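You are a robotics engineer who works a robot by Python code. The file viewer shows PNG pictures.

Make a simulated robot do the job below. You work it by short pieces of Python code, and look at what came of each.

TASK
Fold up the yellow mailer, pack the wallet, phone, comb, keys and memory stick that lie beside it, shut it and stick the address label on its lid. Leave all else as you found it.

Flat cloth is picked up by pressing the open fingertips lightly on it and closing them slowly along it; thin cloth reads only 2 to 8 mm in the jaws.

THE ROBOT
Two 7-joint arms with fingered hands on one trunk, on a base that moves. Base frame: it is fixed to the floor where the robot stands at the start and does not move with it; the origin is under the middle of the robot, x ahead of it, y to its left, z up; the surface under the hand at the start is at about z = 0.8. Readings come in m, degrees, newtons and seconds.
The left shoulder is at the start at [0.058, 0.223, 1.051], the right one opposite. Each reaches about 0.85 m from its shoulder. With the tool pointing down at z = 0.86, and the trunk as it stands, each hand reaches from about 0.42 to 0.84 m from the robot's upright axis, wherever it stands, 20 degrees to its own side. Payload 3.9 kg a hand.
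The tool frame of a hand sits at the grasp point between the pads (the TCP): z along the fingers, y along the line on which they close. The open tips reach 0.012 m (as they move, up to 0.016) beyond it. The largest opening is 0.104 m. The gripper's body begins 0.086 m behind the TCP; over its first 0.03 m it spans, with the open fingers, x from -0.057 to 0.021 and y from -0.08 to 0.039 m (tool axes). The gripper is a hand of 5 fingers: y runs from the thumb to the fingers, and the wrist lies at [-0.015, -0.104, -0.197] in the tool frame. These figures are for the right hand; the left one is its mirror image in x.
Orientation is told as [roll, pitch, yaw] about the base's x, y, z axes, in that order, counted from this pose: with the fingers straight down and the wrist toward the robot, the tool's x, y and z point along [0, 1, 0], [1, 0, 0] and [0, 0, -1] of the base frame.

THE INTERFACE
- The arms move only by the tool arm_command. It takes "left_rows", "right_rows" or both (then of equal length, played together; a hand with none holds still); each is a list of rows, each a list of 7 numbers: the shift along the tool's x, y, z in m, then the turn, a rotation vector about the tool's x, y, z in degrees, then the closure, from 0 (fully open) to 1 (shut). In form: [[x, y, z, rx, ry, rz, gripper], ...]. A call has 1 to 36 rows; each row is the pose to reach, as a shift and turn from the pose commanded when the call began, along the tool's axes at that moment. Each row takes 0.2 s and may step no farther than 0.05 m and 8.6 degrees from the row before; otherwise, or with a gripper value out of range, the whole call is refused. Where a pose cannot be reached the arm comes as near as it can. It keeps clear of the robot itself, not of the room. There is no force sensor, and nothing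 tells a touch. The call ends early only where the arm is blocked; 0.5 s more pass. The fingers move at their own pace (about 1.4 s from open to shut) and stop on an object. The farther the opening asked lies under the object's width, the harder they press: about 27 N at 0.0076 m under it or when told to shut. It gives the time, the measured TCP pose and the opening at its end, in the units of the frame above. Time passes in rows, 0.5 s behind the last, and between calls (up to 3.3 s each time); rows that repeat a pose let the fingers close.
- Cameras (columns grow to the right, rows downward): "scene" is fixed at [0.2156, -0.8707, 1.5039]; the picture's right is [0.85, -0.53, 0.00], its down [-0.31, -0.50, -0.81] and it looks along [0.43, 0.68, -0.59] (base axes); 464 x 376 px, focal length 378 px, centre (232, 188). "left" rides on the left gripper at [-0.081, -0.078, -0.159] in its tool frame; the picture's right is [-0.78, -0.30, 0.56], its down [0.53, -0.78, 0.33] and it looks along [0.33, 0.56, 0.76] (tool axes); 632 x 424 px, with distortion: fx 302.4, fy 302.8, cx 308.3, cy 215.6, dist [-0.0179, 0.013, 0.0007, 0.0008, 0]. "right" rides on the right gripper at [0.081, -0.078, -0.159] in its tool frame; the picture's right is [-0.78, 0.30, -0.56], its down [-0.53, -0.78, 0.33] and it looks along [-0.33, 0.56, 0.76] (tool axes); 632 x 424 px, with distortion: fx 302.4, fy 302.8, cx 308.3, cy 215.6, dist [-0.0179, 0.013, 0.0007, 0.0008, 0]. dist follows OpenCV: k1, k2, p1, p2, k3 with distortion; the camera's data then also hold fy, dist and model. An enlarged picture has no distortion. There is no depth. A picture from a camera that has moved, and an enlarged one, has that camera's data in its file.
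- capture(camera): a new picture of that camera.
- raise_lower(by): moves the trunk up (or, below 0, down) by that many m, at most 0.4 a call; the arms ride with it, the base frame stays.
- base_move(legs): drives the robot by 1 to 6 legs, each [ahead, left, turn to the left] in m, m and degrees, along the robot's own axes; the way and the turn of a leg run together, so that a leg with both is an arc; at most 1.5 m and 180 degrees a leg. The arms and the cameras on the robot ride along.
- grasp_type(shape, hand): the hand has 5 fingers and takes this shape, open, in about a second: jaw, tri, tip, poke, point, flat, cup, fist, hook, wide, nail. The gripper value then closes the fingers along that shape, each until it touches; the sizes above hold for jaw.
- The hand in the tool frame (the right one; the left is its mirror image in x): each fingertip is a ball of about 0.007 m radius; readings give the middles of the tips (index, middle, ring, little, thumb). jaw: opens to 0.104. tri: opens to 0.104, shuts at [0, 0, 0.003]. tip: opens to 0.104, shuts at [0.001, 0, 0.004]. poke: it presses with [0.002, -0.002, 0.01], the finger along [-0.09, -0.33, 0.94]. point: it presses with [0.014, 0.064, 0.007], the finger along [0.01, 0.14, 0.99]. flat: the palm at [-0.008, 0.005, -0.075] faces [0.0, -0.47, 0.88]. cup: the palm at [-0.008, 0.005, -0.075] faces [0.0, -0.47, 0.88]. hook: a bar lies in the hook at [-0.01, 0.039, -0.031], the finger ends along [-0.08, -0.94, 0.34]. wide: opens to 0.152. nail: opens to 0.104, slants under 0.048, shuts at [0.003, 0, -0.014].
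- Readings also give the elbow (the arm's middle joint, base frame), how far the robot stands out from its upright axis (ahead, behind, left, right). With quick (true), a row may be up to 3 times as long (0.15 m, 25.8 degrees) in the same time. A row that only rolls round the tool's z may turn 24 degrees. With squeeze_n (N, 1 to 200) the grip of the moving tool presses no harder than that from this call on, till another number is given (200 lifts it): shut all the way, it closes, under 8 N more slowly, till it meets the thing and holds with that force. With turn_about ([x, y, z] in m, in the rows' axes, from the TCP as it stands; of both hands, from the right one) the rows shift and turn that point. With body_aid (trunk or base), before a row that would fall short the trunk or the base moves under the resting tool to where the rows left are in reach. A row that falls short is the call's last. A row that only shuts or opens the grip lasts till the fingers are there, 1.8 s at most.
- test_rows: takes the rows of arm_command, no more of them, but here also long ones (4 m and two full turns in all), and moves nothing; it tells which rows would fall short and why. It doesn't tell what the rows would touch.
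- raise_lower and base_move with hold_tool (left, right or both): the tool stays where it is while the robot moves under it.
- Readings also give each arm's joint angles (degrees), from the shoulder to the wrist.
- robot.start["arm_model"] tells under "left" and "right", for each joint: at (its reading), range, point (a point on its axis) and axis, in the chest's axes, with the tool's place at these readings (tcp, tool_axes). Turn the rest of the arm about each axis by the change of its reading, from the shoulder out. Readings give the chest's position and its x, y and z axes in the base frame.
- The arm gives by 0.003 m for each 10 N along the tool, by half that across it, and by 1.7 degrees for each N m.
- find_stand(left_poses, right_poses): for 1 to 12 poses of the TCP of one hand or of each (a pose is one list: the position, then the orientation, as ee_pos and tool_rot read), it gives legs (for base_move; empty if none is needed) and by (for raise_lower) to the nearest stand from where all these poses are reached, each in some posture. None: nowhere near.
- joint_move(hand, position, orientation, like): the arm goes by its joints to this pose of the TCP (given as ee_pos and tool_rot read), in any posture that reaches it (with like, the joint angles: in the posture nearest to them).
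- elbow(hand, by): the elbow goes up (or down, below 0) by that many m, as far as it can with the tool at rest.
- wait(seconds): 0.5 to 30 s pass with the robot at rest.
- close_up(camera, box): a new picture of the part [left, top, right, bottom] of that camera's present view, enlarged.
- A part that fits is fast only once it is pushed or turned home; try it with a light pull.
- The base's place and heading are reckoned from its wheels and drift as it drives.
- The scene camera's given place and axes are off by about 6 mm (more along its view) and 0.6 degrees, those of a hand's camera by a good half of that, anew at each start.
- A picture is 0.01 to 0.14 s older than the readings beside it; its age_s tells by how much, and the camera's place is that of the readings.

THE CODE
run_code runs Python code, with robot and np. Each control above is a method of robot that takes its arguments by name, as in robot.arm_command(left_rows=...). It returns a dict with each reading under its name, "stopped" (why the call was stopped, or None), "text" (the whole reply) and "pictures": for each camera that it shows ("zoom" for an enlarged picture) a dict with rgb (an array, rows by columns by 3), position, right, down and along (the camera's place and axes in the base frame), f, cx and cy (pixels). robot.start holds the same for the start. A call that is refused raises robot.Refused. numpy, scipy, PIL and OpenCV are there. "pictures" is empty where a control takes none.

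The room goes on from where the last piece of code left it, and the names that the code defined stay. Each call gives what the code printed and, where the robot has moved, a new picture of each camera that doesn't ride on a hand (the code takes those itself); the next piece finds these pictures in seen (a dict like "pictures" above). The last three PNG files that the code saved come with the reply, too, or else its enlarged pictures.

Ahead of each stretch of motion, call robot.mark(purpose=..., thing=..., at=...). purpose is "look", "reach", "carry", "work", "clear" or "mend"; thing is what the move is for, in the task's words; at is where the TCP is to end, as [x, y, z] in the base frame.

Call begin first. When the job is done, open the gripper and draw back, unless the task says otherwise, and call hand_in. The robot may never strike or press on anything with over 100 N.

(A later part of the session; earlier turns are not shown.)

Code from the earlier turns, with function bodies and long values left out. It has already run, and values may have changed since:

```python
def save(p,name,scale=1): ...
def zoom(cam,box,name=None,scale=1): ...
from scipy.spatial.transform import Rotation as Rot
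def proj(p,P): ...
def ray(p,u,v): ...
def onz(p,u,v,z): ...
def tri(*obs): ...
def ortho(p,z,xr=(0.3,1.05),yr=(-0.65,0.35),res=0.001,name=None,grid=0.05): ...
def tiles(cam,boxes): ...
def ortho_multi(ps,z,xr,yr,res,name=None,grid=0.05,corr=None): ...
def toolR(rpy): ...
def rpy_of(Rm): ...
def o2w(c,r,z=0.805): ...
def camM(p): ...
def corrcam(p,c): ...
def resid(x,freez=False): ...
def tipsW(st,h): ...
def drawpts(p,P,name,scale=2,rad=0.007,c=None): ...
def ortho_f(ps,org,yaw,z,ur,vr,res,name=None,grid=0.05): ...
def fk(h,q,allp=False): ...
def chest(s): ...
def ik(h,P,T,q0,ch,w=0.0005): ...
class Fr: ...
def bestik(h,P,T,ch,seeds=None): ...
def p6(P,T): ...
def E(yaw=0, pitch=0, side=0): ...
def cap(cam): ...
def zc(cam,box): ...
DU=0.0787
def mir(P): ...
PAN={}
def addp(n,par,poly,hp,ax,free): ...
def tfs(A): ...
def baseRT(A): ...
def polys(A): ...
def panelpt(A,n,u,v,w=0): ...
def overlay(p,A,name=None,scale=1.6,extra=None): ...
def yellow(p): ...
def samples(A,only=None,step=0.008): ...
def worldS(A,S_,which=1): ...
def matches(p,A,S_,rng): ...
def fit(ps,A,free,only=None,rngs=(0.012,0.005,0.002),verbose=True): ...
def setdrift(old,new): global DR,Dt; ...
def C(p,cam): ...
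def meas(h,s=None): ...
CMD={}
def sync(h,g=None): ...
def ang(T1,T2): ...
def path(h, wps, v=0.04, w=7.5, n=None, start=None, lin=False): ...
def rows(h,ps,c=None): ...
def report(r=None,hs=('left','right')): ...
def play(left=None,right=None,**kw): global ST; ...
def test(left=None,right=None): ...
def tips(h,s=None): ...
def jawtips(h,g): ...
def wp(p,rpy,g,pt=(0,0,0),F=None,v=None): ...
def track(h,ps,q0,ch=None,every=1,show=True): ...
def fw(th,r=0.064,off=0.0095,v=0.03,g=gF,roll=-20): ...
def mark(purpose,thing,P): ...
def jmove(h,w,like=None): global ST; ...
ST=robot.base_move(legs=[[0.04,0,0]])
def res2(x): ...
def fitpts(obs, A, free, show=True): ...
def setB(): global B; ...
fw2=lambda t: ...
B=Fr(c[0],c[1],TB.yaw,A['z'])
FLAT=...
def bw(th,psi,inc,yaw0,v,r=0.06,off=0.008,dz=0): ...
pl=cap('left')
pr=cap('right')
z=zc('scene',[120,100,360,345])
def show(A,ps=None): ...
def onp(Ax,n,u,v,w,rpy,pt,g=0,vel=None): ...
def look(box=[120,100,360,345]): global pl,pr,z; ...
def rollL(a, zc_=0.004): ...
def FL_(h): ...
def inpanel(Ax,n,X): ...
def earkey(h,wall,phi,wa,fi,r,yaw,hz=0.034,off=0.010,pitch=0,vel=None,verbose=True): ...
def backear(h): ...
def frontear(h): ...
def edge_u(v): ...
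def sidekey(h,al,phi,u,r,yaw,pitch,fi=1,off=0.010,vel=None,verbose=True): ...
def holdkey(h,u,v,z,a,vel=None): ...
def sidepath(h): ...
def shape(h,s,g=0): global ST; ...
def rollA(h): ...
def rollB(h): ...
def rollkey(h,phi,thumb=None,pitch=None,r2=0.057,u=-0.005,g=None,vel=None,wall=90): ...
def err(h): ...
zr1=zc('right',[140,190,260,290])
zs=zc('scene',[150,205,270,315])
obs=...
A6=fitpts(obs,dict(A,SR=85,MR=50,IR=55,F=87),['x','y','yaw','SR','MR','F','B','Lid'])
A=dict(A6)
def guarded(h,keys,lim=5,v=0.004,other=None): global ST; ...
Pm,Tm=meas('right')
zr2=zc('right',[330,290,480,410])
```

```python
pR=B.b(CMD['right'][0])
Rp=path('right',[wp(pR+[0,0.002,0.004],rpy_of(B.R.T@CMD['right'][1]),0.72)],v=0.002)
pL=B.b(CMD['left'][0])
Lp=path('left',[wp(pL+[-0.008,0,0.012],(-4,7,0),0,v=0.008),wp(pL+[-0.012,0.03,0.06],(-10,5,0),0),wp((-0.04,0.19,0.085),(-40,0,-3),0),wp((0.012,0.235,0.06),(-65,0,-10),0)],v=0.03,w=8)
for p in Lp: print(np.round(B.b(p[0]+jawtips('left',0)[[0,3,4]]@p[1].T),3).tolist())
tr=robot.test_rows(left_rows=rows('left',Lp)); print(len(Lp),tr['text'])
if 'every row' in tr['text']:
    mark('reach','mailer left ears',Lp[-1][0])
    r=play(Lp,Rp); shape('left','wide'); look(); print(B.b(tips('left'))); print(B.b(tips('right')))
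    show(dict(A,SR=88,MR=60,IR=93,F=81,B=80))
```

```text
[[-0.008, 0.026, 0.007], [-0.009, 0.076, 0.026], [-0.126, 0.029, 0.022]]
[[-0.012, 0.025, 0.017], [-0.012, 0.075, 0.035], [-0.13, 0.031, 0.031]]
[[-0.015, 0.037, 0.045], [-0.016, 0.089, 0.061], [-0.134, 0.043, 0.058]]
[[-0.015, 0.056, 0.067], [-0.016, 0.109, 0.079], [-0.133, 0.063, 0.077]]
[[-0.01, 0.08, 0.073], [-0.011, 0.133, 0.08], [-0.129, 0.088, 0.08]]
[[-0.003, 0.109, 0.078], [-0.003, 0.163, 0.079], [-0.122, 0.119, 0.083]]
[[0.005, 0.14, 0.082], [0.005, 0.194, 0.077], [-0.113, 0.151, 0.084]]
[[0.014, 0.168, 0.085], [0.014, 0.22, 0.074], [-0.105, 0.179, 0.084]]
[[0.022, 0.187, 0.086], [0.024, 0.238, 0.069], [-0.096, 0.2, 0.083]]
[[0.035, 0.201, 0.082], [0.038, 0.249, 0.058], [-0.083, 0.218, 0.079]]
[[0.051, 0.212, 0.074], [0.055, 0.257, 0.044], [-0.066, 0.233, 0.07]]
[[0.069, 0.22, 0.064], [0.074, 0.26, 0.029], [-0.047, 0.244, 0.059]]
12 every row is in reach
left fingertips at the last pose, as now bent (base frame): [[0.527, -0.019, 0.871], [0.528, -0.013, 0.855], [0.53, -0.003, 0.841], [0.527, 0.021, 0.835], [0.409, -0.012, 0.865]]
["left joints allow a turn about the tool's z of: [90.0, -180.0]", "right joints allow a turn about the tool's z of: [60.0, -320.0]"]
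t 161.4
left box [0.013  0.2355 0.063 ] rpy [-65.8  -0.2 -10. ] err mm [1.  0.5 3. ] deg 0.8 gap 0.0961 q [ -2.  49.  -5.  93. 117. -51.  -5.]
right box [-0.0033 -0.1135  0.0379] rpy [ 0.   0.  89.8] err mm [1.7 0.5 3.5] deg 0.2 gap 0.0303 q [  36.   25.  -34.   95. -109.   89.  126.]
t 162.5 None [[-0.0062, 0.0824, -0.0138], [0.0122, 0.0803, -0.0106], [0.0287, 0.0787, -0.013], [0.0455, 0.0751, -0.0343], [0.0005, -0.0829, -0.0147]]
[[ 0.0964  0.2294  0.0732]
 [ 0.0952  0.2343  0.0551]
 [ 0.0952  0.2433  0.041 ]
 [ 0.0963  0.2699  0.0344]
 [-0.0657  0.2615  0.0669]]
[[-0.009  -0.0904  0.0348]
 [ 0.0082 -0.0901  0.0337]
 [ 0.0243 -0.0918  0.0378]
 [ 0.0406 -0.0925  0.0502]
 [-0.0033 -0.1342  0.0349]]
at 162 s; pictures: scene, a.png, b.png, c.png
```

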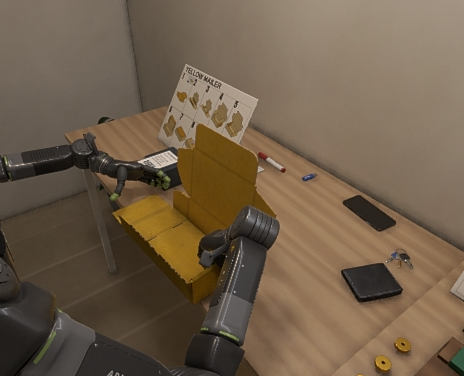

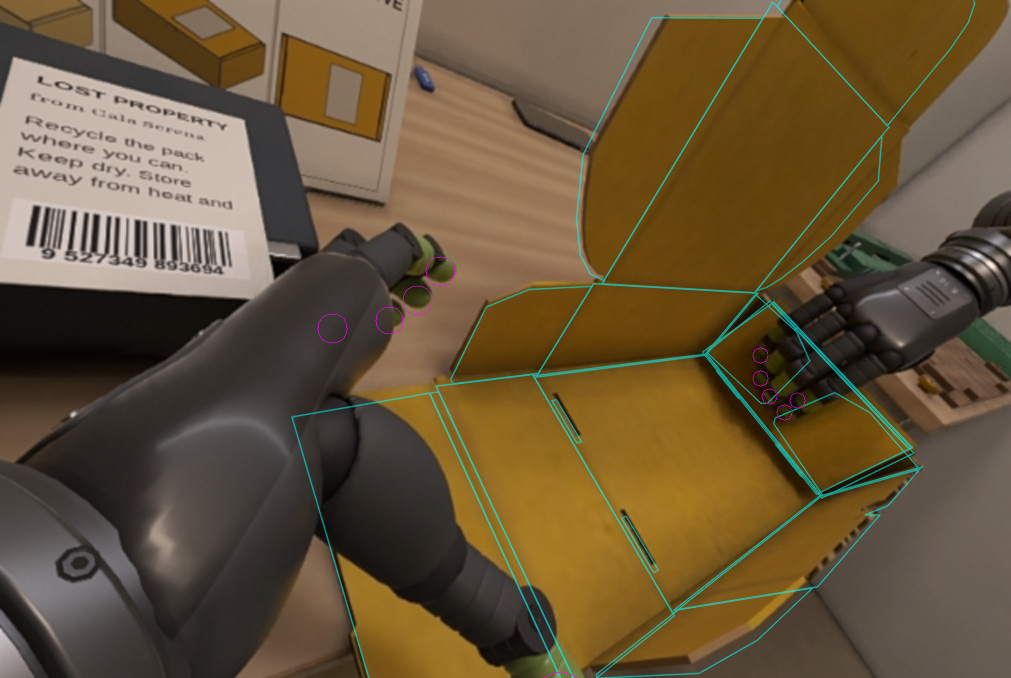

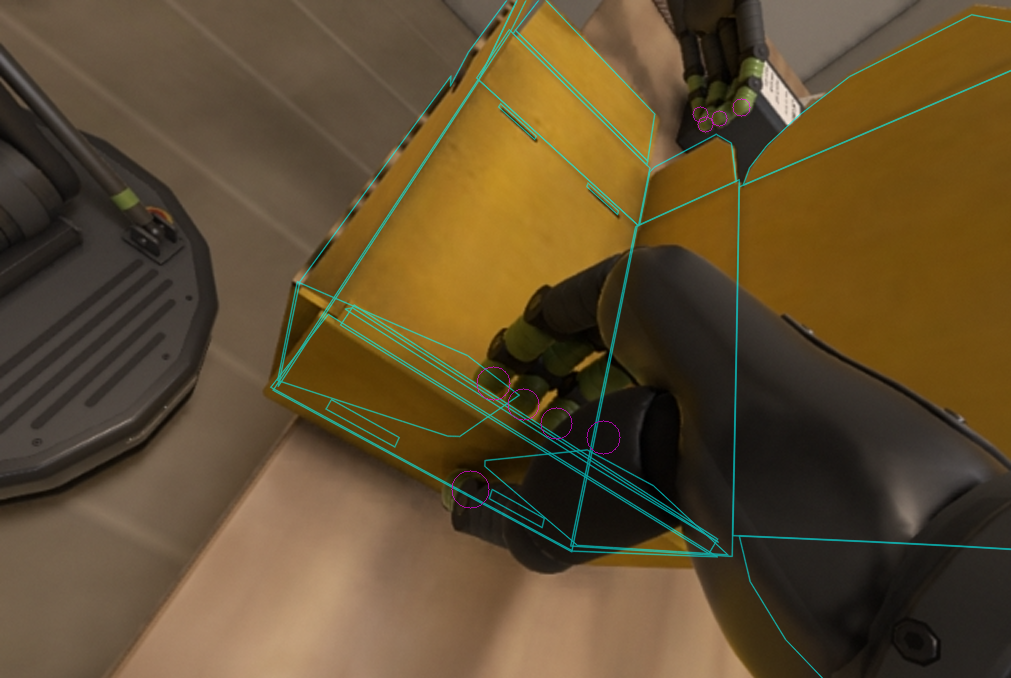

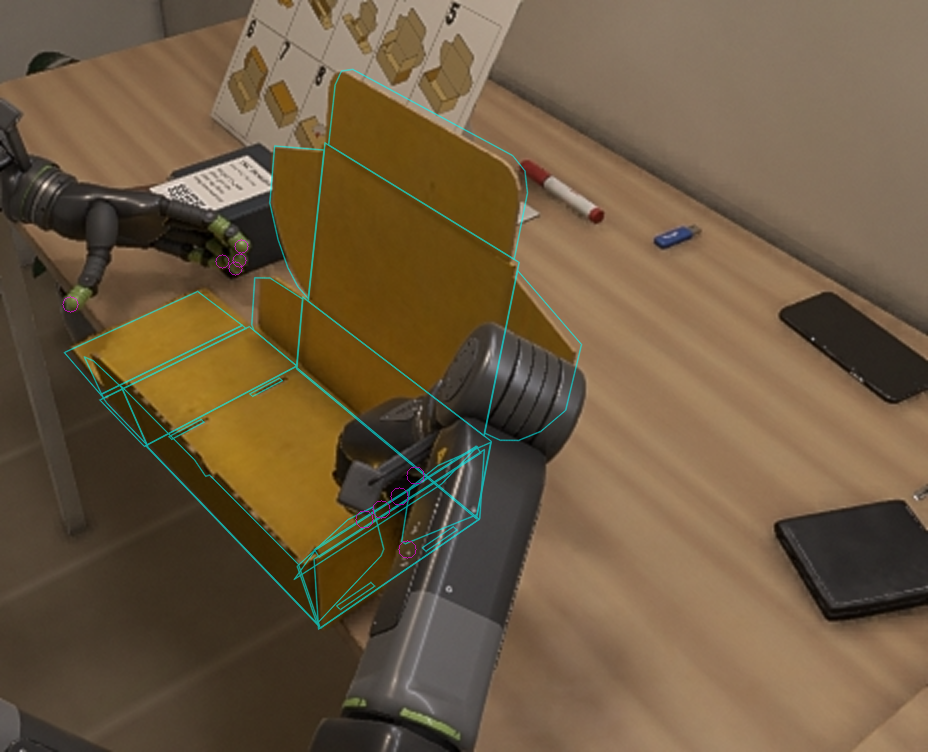

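```python
zl=zc('left',[420,170,600,325]); save(zl,'a.png',2)
obs=[(pl,1.6,(537,376),'base',DU,0.1225),(pl,1.6,(557,394),'base',0.058,0.119),(pl,1.6,(624,511),'base',-0.0255,0.119),(pl,1.6,(656,569),'base',-0.058,0.119),(pr,1.6,(267,391),'SR',-0.08,-0.125),(z,2,(319,626),'SR',-0.08,-0.125),(z,2,(202,289),'IL',0.073,0.286),
(pl,1.6,(488,302),'BL',0.1385,0.197),(pl,1.6,(595,283),'B',0.1565,0.1225),(pl,1.6,(692,653),'FL',-0.1385,0.197),(pl,1.6,(807,578),'F',-0.1565,0.1225),(pr,1.6,(298,283),'F',-0.1565,-0.1225),(z,2,(274,148),'DL',0.279,0.183),(pl,1.6,(666,17),'DL',0.279,0.183),(z,2,(517,262),'Lid',0.3095,-0.1145)]
A6=fitpts(obs,dict(A,F=81,B=80),['x','y','yaw','F','B','Lid']); A=dict(A6); setB()
print(B.b(panelpt(A,'BL',DU+0.052,0.197,-0.003)),B.b(panelpt(A,'FL',-DU-0.052,0.197,-0.003)))
```

```text
{'x': 0.4939, 'y': -0.2486, 'yaw': 8.3003, 'F': 82.3141, 'B': 81.0659, 'Lid': -0.4583} res mm [-0.2 -2.7 -1.5  1.6 -0.6  0.7 -0.7 -1.7  0.5 -0.8 -0.2  2.6  0.   1.6  0.2  0.8  0.3 -0.6  0.2  1.8  1.8 -0.9  1.3  1.1  0.1 -1.1 -2.3  1.3 -0.9  2.7]
[0.0889 0.197  0.0502] [-0.0878  0.197   0.0504]
at 162 s; pictures: a.png
```

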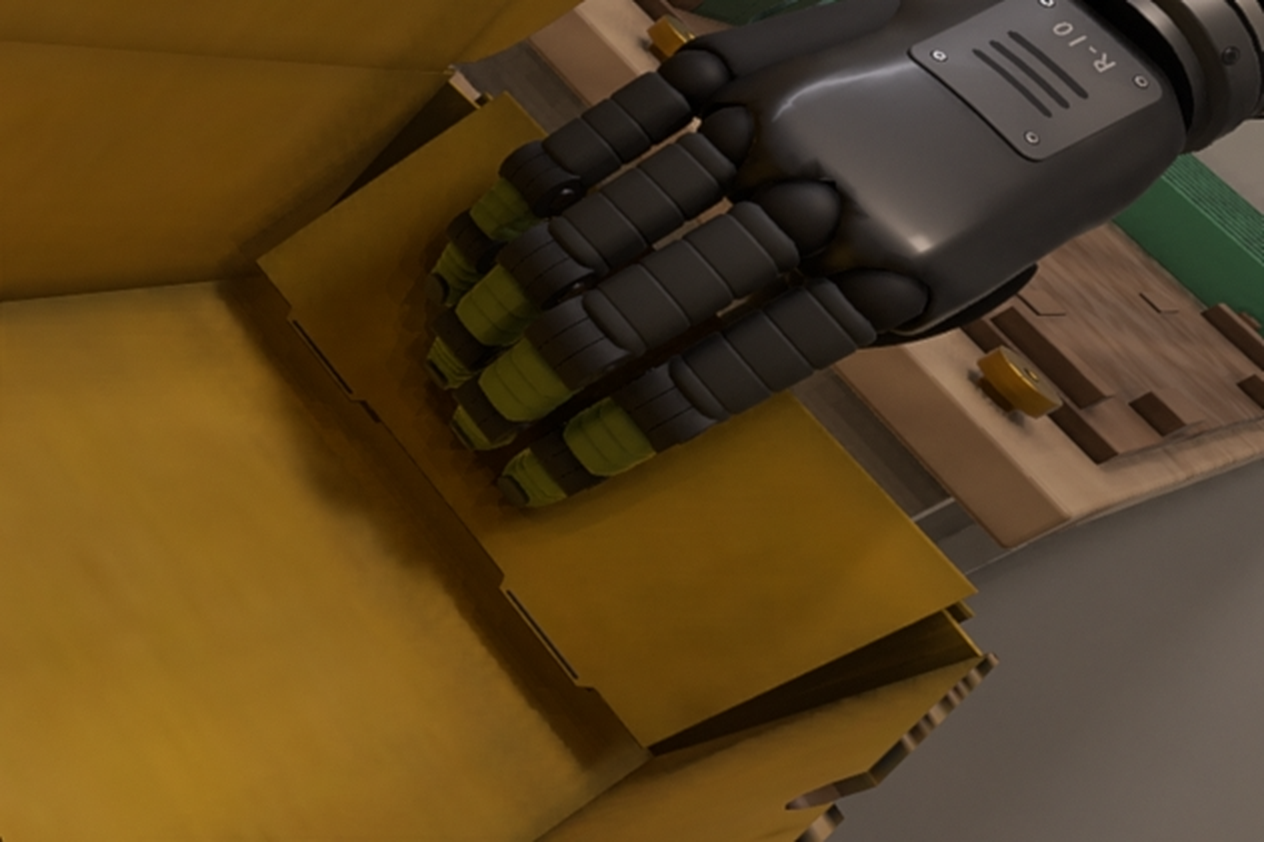

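```python
def widetips(g):
    gap=0.152*(1-g); zz=np.interp(gap,[0,0.104,0.13,0.152],[0.0035,0.003,-0.003,-0.014]); y=gap/2+0.007
    return np.array([[-0.006,y,zz],[0,-y,zz]])
def wk(iu,iv,yaw,g,z=0.056,vel=None,roll=-65): return wp((iu,iv,z),(roll,0,yaw),g,widetips(g)[0],v=vel)
gS=1-0.094/0.152
KL=[wk(0.104,0.205,-17,0),wk(0.103,0.172,-17,0,vel=0.014),wk(0.066,0.173,-17,0,vel=0.01),wk(0.064,0.172,0,0,vel=0.01),wk(0.060,0.168,0,0.17,vel=0.005),wk(0.054,0.163,0,gS,vel=0.003)]
Lp=path('left',KL,v=0.02,w=5)
for p in Lp: print(np.round(B.b(p[0]+widetips(p[2])@p[1].T),3).tolist(),round(p[2],2))
Rp=[CMD['right']]*(len(Lp)-6)+[(CMD['right'][0]+B.R@[0,0.003,0.001],CMD['right'][1],0.63)]
tr=robot.test_rows(left_rows=rows('left',Lp)); print(len(Lp),tr['text'])
if 'every row' in tr['text']:
    mark('work','mailer left ears',Lp[-1][0])
    r=play(Lp,Rp); look(); print(B.b(tips('left')),ST['left_fingertips']); print(B.b(tips('right')))
    show(dict(A,SR=88,MR=70,IR=80,F=88,B=88,BL=42,FL=42))
```

```text
[[0.102, 0.215, 0.059], [-0.058, 0.259, 0.053]] 0.0
[[0.104, 0.198, 0.056], [-0.054, 0.249, 0.051]] 0.0
[[0.104, 0.181, 0.056], [-0.054, 0.232, 0.051]] 0.0
[[0.103, 0.172, 0.056], [-0.055, 0.223, 0.051]] 0.0
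[[0.095, 0.171, 0.056], [-0.063, 0.222, 0.051]] 0.0
[[0.081, 0.173, 0.056], [-0.077, 0.224, 0.051]] 0.0
[[0.069, 0.174, 0.056], [-0.089, 0.225, 0.051]] 0.0
[[0.066, 0.174, 0.056], [-0.093, 0.22, 0.051]] 0.0
[[0.066, 0.173, 0.056], [-0.097, 0.205, 0.051]] 0.0
[[0.065, 0.17, 0.056], [-0.1, 0.188, 0.051]] 0.0
[[0.064, 0.172, 0.056], [-0.102, 0.175, 0.051]] 0.0
[[0.062, 0.17, 0.055], [-0.095, 0.172, 0.05]] 0.06
[[0.061, 0.169, 0.056], [-0.085, 0.171, 0.05]] 0.13
[[0.059, 0.167, 0.056], [-0.077, 0.17, 0.051]] 0.2
[[0.058, 0.165, 0.056], [-0.069, 0.168, 0.051]] 0.26
[[0.056, 0.163, 0.056], [-0.061, 0.166, 0.05]] 0.32
[[0.054, 0.163, 0.056], [-0.054, 0.166, 0.051]] 0.38
17 every row is in reach
left fingertips at the last pose, as now bent (base frame): [[0.55, -0.06, 0.871], [0.549, -0.055, 0.853], [0.546, -0.047, 0.839], [0.538, -0.022, 0.832], [0.387, -0.08, 0.865]]
["left joints allow a turn about the tool's z of: [170.0, 0.0]", "right joints allow a turn about the tool's z of: [60.0, -320.0]"]
t 167.2
left box [0.0018 0.1674 0.0559] rpy [-65.9  -0.6  -0.1] err mm [ 1.8 -0.9  4. ] deg 1.1 gap 0.0948 q [ -6.  48. -12. 108. 101. -28.  12.]
right box [-0.0018 -0.1091  0.0362] rpy [ 0.1  0.  90.5] err mm [3.1 0.1 0.8] deg 0.1 gap 0.0377 q [  36.   24.  -34.   94. -109.   89.  126.]
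[[ 0.0562  0.161   0.0594]
 [ 0.0573  0.1682  0.0446]
 [ 0.0557  0.1783  0.0315]
 [ 0.0545  0.199   0.0244]
 [-0.051   0.1649  0.0541]] [[-0.0053, 0.0544, 0.0046], [0.0112, 0.0553, 0.0041], [0.0273, 0.0536, 0.0002], [0.0422, 0.0523, -0.0158], [0.0001, -0.0529, 0.0029]]
[[-0.0081 -0.0859  0.0327]
 [ 0.0096 -0.0811  0.0322]
 [ 0.0251 -0.0817  0.035 ]
 [ 0.0408 -0.0835  0.0472]
 [-0.0015 -0.1346  0.0335]]
at 167 s; pictures: scene, a.png, b.png, c.png
```

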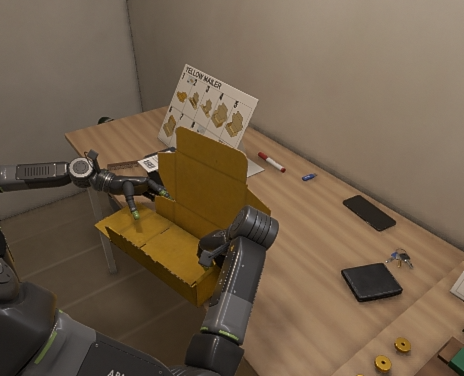

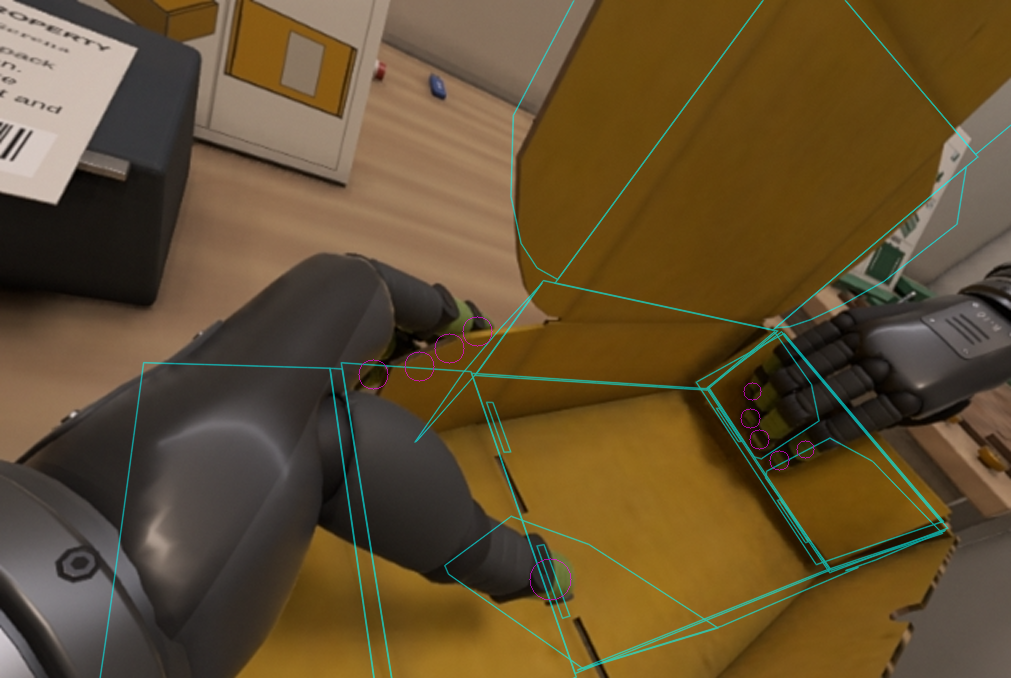

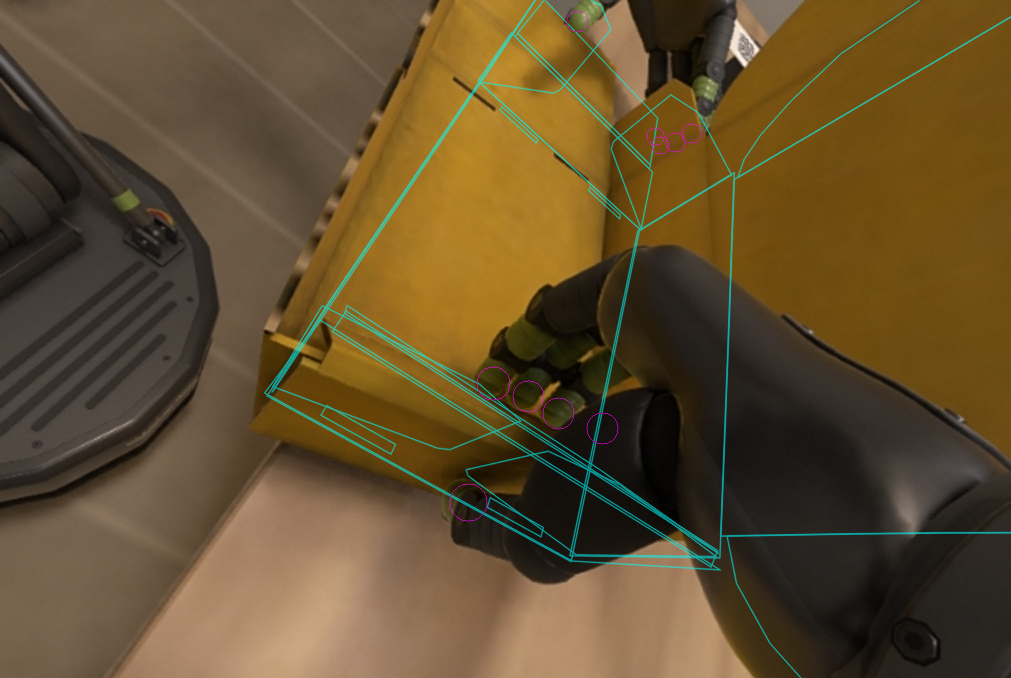

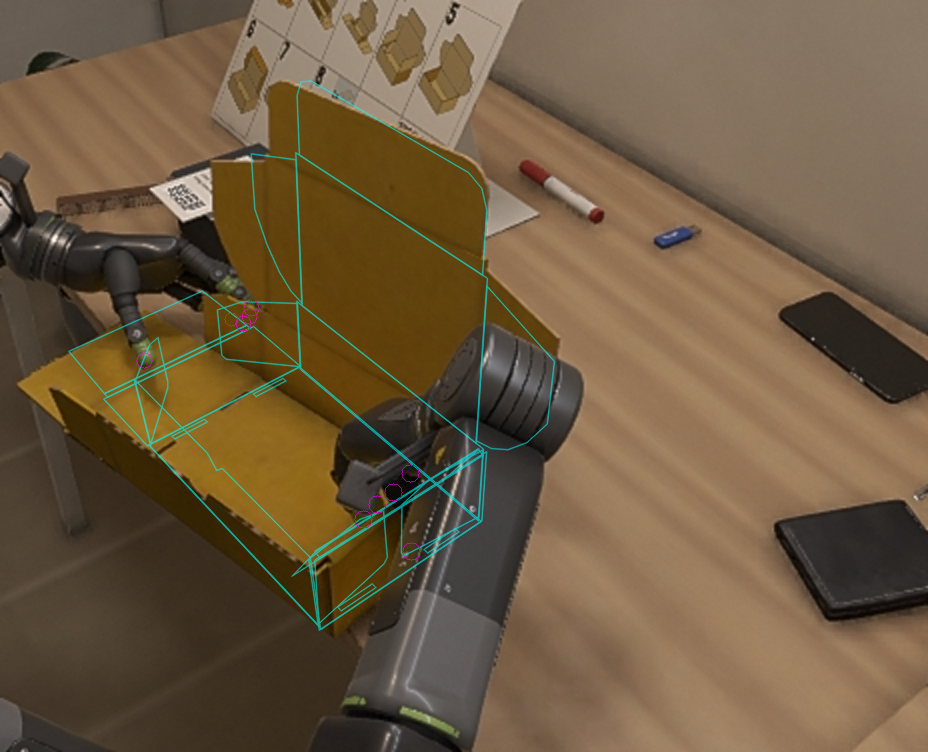

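```python
import inspect
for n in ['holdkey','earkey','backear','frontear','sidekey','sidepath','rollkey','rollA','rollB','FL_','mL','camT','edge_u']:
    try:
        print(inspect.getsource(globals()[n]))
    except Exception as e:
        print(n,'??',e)
print(FLAT)
save(pl,'a.png',1.6); save(pr,'b.png',1.6); save(z,'c.png',2)
```

```text
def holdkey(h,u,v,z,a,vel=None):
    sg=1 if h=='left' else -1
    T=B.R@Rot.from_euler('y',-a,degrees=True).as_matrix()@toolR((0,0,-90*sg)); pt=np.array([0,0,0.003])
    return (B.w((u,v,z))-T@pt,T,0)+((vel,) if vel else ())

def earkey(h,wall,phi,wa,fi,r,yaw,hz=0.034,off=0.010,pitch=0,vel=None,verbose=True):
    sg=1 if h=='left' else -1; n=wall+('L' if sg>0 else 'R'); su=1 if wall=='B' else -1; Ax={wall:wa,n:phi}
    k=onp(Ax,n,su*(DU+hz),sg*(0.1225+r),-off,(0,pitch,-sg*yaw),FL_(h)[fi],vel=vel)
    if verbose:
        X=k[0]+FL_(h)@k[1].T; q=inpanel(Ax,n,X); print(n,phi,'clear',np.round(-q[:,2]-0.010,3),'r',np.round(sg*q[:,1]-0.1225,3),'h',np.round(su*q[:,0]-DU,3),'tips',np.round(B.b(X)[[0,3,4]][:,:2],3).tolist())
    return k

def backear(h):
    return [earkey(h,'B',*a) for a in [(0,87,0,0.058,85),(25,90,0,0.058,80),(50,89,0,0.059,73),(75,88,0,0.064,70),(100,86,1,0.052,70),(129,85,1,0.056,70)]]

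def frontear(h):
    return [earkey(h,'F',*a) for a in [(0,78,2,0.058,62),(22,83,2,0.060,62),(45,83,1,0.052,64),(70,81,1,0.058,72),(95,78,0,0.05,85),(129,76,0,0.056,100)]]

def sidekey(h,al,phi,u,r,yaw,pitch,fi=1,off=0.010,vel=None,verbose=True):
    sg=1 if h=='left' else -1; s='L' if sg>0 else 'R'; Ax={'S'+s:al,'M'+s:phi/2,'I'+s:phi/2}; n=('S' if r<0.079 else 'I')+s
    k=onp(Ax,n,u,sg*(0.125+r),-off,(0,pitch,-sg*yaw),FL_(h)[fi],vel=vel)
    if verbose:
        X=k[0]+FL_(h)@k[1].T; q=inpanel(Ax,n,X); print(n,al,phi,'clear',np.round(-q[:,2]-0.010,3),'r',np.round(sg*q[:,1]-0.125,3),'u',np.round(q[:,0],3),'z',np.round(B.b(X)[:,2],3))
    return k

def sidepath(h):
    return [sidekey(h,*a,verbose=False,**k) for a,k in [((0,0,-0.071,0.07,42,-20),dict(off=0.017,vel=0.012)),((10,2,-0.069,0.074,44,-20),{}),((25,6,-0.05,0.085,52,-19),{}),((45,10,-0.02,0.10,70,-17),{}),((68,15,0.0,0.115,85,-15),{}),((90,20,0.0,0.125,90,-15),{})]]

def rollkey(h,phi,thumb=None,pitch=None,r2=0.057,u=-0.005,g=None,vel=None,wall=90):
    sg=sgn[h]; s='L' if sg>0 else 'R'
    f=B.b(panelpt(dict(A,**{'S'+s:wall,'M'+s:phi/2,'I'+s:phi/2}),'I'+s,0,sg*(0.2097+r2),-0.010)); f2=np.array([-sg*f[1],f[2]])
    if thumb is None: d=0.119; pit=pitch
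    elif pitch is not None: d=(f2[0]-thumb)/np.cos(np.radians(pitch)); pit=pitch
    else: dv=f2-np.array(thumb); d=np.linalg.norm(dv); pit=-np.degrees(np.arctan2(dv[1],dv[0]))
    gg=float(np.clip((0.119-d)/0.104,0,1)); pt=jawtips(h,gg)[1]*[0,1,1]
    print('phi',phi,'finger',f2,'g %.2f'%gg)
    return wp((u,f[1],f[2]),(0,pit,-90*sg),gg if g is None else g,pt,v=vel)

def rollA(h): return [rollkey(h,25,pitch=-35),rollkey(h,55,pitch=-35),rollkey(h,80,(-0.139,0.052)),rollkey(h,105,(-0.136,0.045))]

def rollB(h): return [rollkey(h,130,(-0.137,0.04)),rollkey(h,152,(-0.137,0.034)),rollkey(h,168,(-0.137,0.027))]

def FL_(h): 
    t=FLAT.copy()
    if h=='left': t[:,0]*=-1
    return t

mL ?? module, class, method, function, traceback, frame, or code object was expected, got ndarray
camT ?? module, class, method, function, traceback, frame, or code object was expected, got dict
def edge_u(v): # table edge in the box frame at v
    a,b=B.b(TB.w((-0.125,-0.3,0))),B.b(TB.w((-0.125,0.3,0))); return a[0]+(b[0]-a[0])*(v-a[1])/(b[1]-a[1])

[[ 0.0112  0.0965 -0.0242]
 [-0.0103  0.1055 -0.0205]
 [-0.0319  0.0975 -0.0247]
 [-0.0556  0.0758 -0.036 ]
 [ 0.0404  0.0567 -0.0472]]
at 167 s; pictures: a.png, b.png, c.png
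```

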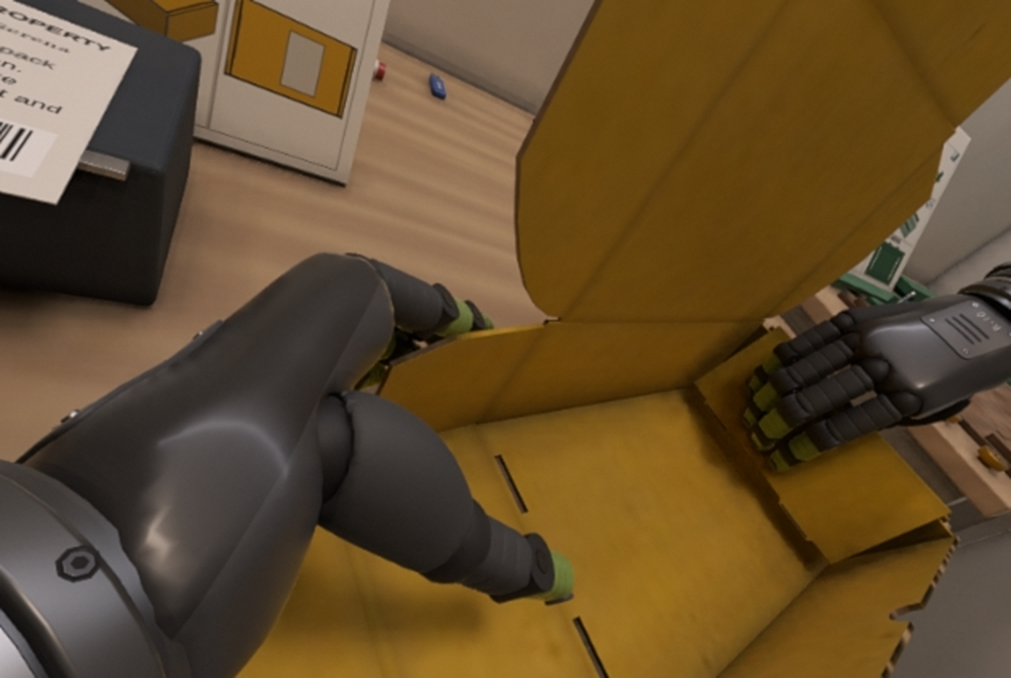

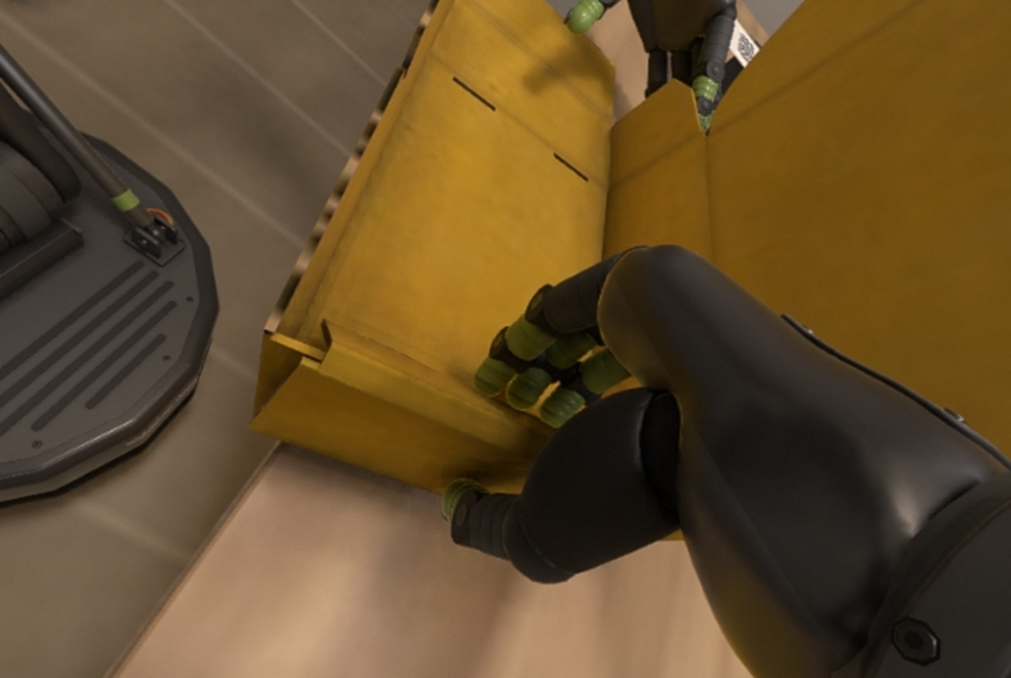

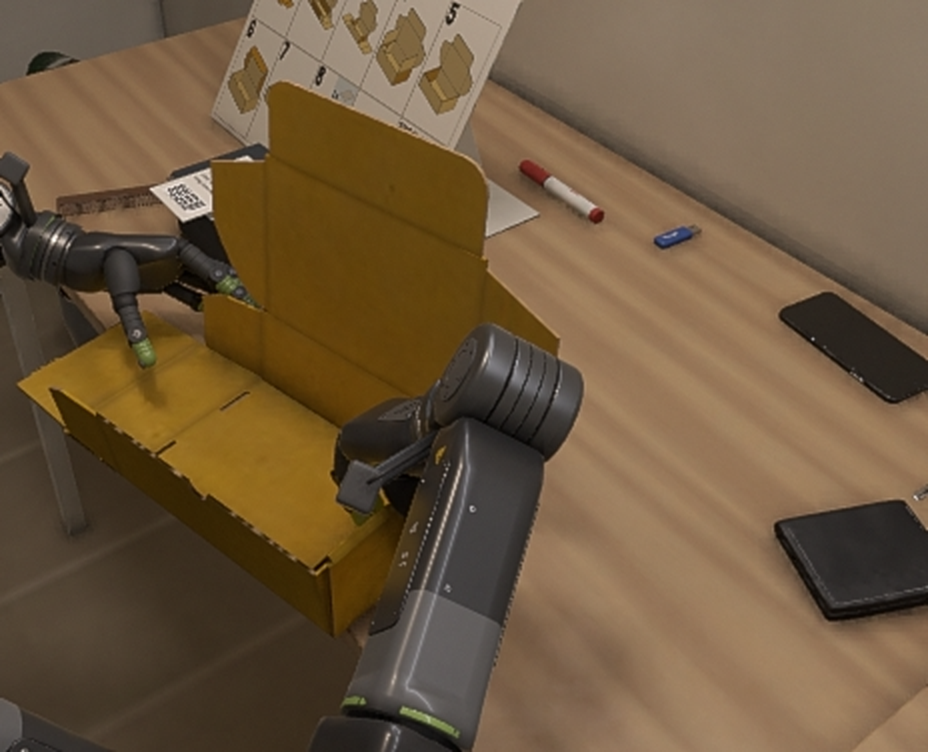

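```python
Bold=B; Aold=dict(A)
obs=[(z,2,(18,384),'IL',-0.076,0.286),(z,2,(52,389),'FL',-0.155,0.197),(z,2,(335,637),'base',-0.0787,-0.125),
     (pl,1.6,(498,457),'base',0.058,0.119),(pl,1.6,(526,511),'base',0.0255,0.119),(pl,1.6,(577,618),'base',-0.0255,0.119),
     (pr,1.6,(455,79),'base',-0.058,0.119),(pr,1.6,(495,108),'base',-0.0255,0.119),(pr,1.6,(555,155),'base',0.0255,0.119),(pr,1.6,(587,180),'base',0.058,0.119)]
A1=fitpts(obs,dict(A,yaw=18),['x','y','yaw','F'])
A1=fit([pl,pr,z],A1,['x','y','yaw','F','B','BL','FL','Lid'],rngs=(0.006,0.003,0.002))
A=A1; setB(); show(A); report()
print('edge u at v=-.125,0,.125,.286',[round(edge_u(v),3) for v in(-0.125,0,0.125,0.286)])
print(B.b(tips('left'))); print(B.b(tips('right')))
```

```text
{'x': 0.4786, 'y': -0.2535, 'yaw': 16.9435, 'F': 80.6839} res mm [ -2.9   3.8  -8.4 -11.1   0.6   0.2   1.8  -1.1   1.4   0.2   1.1  -1.4  -0.4   1.6   0.5   3.3  -0.5   1.7   0.8   2.2]
{'x': 0.4784, 'y': -0.2501, 'yaw': 16.8345, 'F': 80.8616, 'B': 85.0692, 'BL': 4.1527, 'FL': -4.7247, 'Lid': -0.4495} n 323 med mm 0.70
left box [0.042  0.1623 0.0559] rpy [-65.9  -0.6  -8.6] err mm [ 1.7 -1.1  4. ] deg 1.1 gap 0.0948 q [ -6.  48. -12. 108. 101. -28.  12.]
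right box [-0.0027 -0.1106  0.0362] rpy [ 0.1  0.  82. ] err mm [ 3.1 -0.4  0.8] deg 0.1 gap 0.0377 q [  36.   24.  -34.   94. -109.   89.  126.]
edge u at v=-.125,0,.125,.286 [np.float64(-0.067), np.float64(-0.038), np.float64(-0.009), np.float64(0.028)]
[[ 0.0948  0.1479  0.0594]
 [ 0.0969  0.1548  0.0446]
 [ 0.0969  0.1651  0.0315]
 [ 0.0988  0.1857  0.0244]
 [-0.0107  0.1677  0.0541]]
[[-0.0055 -0.0867  0.0327]
 [ 0.0128 -0.0847  0.0322]
 [ 0.028  -0.0875  0.035 ]
 [ 0.0433 -0.0916  0.0472]
 [-0.0062 -0.1359  0.0335]]
at 167 s; pictures: a.png, b.png, c.png
```

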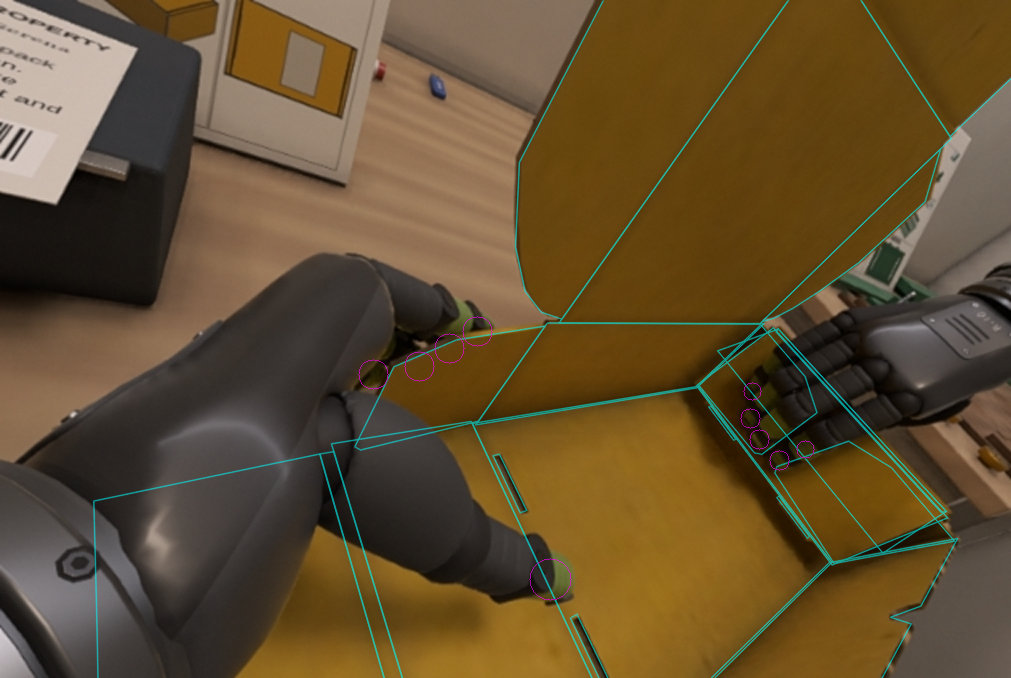

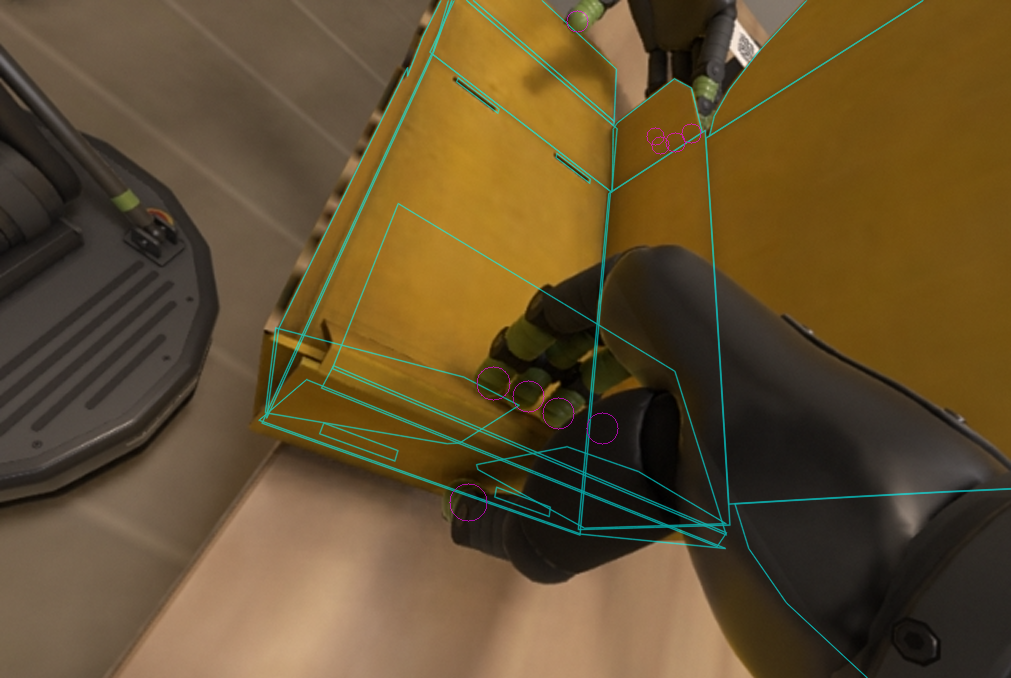

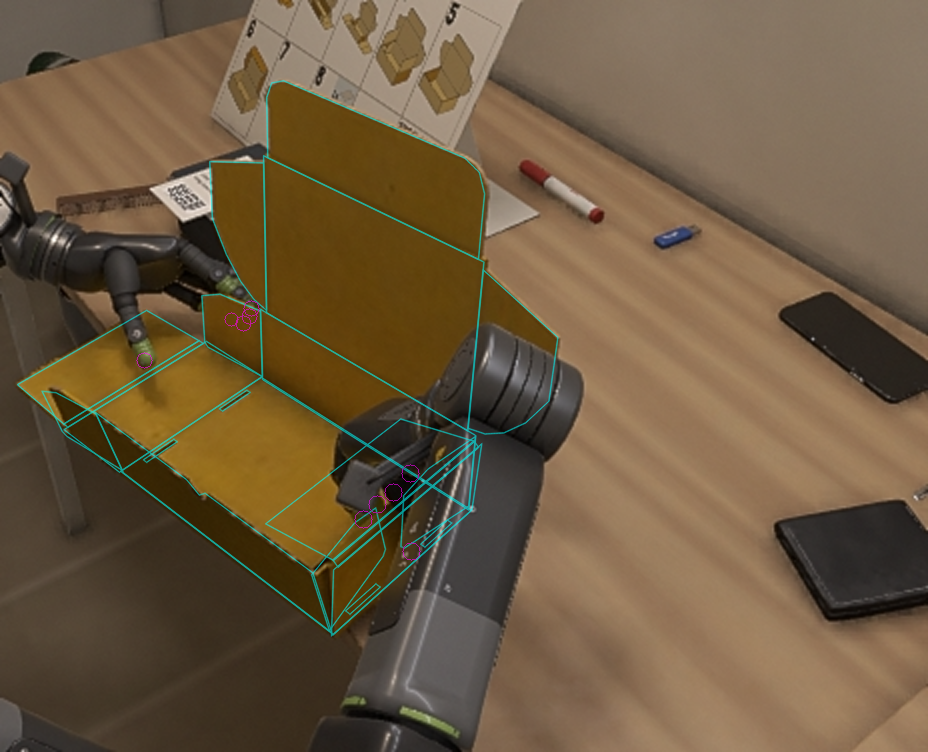

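```python
print(PAN['BL']['poly']); print(PAN['DL']['poly']); print(PAN['IL']['poly']);print(PAN['T']['poly'])
print(ST['left_fingertips'], ST['right_fingertips'])
print(CMD['right'][2], CMD['left'][2], B.b(CMD['right'][0]), B.b(CMD['left'][0]))
z2=zc('right',[120,160,420,361]); save(z2,'a.png',1.5)
z3=zc('left',[400,170,620,380]); save(z3,'b.png',1.5)
```

```text
[[0.082  0.1225 0.    ]
 [0.082  0.193  0.    ]
 [0.086  0.197  0.    ]
 [0.1385 0.197  0.    ]
 [0.1505 0.173  0.    ]
 [0.1545 0.1225 0.    ]]
[[0.159  0.1145 0.    ]
 [0.163  0.131  0.    ]
 [0.174  0.148  0.    ]
 [0.194  0.166  0.    ]
 [0.2235 0.183  0.    ]
 [0.279  0.183  0.    ]
 [0.303  0.1145 0.    ]]
[[-0.076   0.2097  0.    ]
 [-0.073   0.286   0.    ]
 [-0.025   0.286   0.    ]
 [ 0.025   0.286   0.    ]
 [ 0.073   0.286   0.    ]
 [ 0.076   0.2097  0.    ]]
[[ 0.3095 -0.1095  0.    ]
 [ 0.362  -0.1095  0.    ]
 [ 0.376  -0.1035  0.    ]
 [ 0.382  -0.09    0.    ]
 [ 0.382   0.09    0.    ]
 [ 0.376   0.1035  0.    ]
 [ 0.362   0.1095  0.    ]
 [ 0.3095  0.1095  0.    ]]
[[-0.0053, 0.0544, 0.0046], [0.0112, 0.0553, 0.0041], [0.0273, 0.0536, 0.0002], [0.0422, 0.0523, -0.0158], [0.0001, -0.0529, 0.0029]] [[0.0061, 0.0233, 0.0035], [-0.0117, 0.0279, 0.004], [-0.0272, 0.0272, 0.0012], [-0.0428, 0.0253, -0.0111], [-0.0001, -0.0255, 0.0027]]
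0.63 0.381578947368421 [-0.0058 -0.1102  0.0354] [0.0403 0.1634 0.0519]
at 167 s; pictures: a.png, b.png
```

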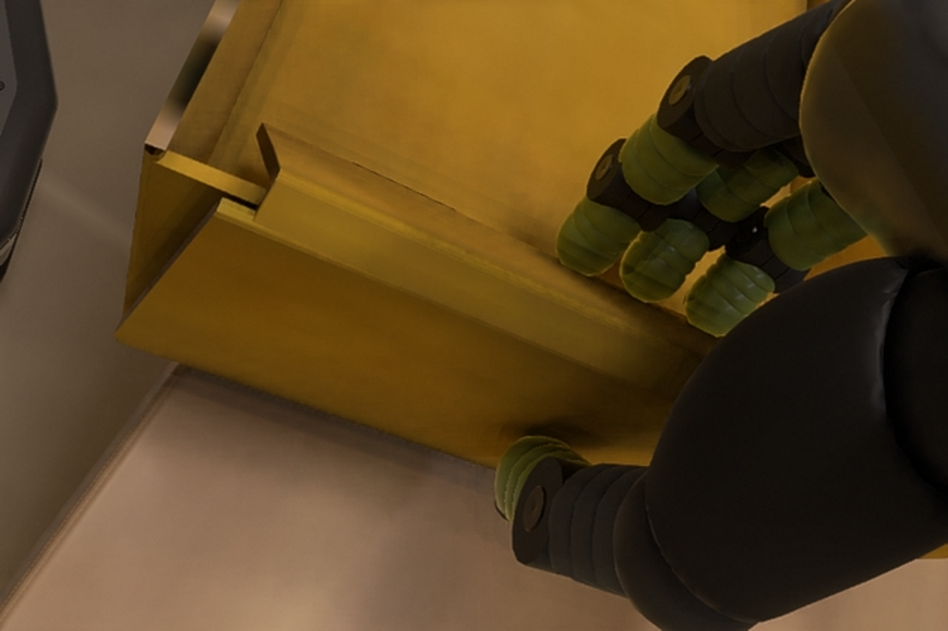

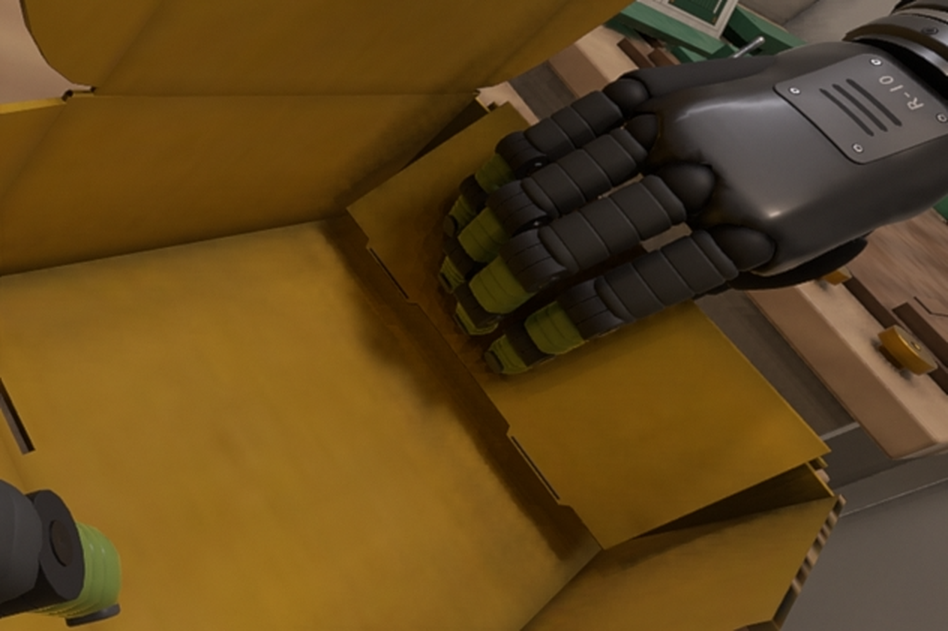

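```python
piv=B.w((0,-0.123,0)); d=-8
Rz=Rot.from_euler('z',d,degrees=True).as_matrix(); o=piv+Rz@(B.w((0,0,0))-piv)
B2=Fr(o[0],o[1],A['yaw']+d,A['z'])
def wk2(F,iu,iv,yaw,g,z=0.052,vel=None,roll=-65): return wp((iu,iv,z),(roll,0,yaw),g,widetips(g)[0],F=F,v=vel)
kA=wk2(B,0.105,0.178,-14,0.0)
kB=wk2(B2,0.058,0.174,-14,0.0)
print(B.b(kA[0]),B.b(kB[0]), B.b(kB[0]+kB[1]@widetips(0)[0]))
pL1=path('left',[kA],v=0.012)
pL2=path('left',[kB],n=6,start=pL1[-1])
kr1=wp((-0.004,-0.1125,0.0345),(0,0,82),0.70)
kr2=wp((-0.003,-0.113,0.034),(0,0,75),0.72)
pR1=path('right',[kr1],n=len(pL1)); pR2=path('right',[kr2],n=6,start=pR1[-1])
test(pL1+pL2,pR1+pR2)
mark('mend','mailer',kB[0])
r=play(pL1+pL2,pR1+pR2)
look()
A2=dict(A,x=o[0],y=o[1],yaw=A['yaw']+d,BL=30,MR=78,IR=78); show(A2)
```

```text
[0.022  0.1882 0.0406] [0.018  0.1847 0.0406] [0.0988 0.163  0.052 ]
9 rows: every row is in reach
left fingertips at the last pose, as now bent (base frame): [[0.497, -0.079, 0.852], [0.498, -0.072, 0.836], [0.498, -0.062, 0.823], [0.498, -0.041, 0.816], [0.39, -0.066, 0.845]]
right fingertips at the last pose, as now bent (base frame): [[0.503, -0.336, 0.835], [0.52, -0.331, 0.835], [0.536, -0.332, 0.838], [0.552, -0.333, 0.851], [0.511, -0.385, 0.837]]
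["left joints allow a turn about the tool's z of: [110.0, -190.0]", "right joints allow a turn about the tool's z of: [50.0, -330.0]"]
t 169.6
left box [0.0193 0.1853 0.0427] rpy [-65.8  -0.4 -22.1] err mm [1.2 0.6 2.1] deg 0.9 gap 0.1518 q [ -4.  46.  -8.  99. 114. -48.  -6.]
right box [-0.0008 -0.1152  0.0356] rpy [ 0.2  0.1 75.1] err mm [ 2.2 -2.2  1.6] deg 0.2 gap 0.0304 q [  35.   25.  -33.   97. -112.   86.  132.]
at 170 s; pictures: scene, a.png, b.png, c.png
```

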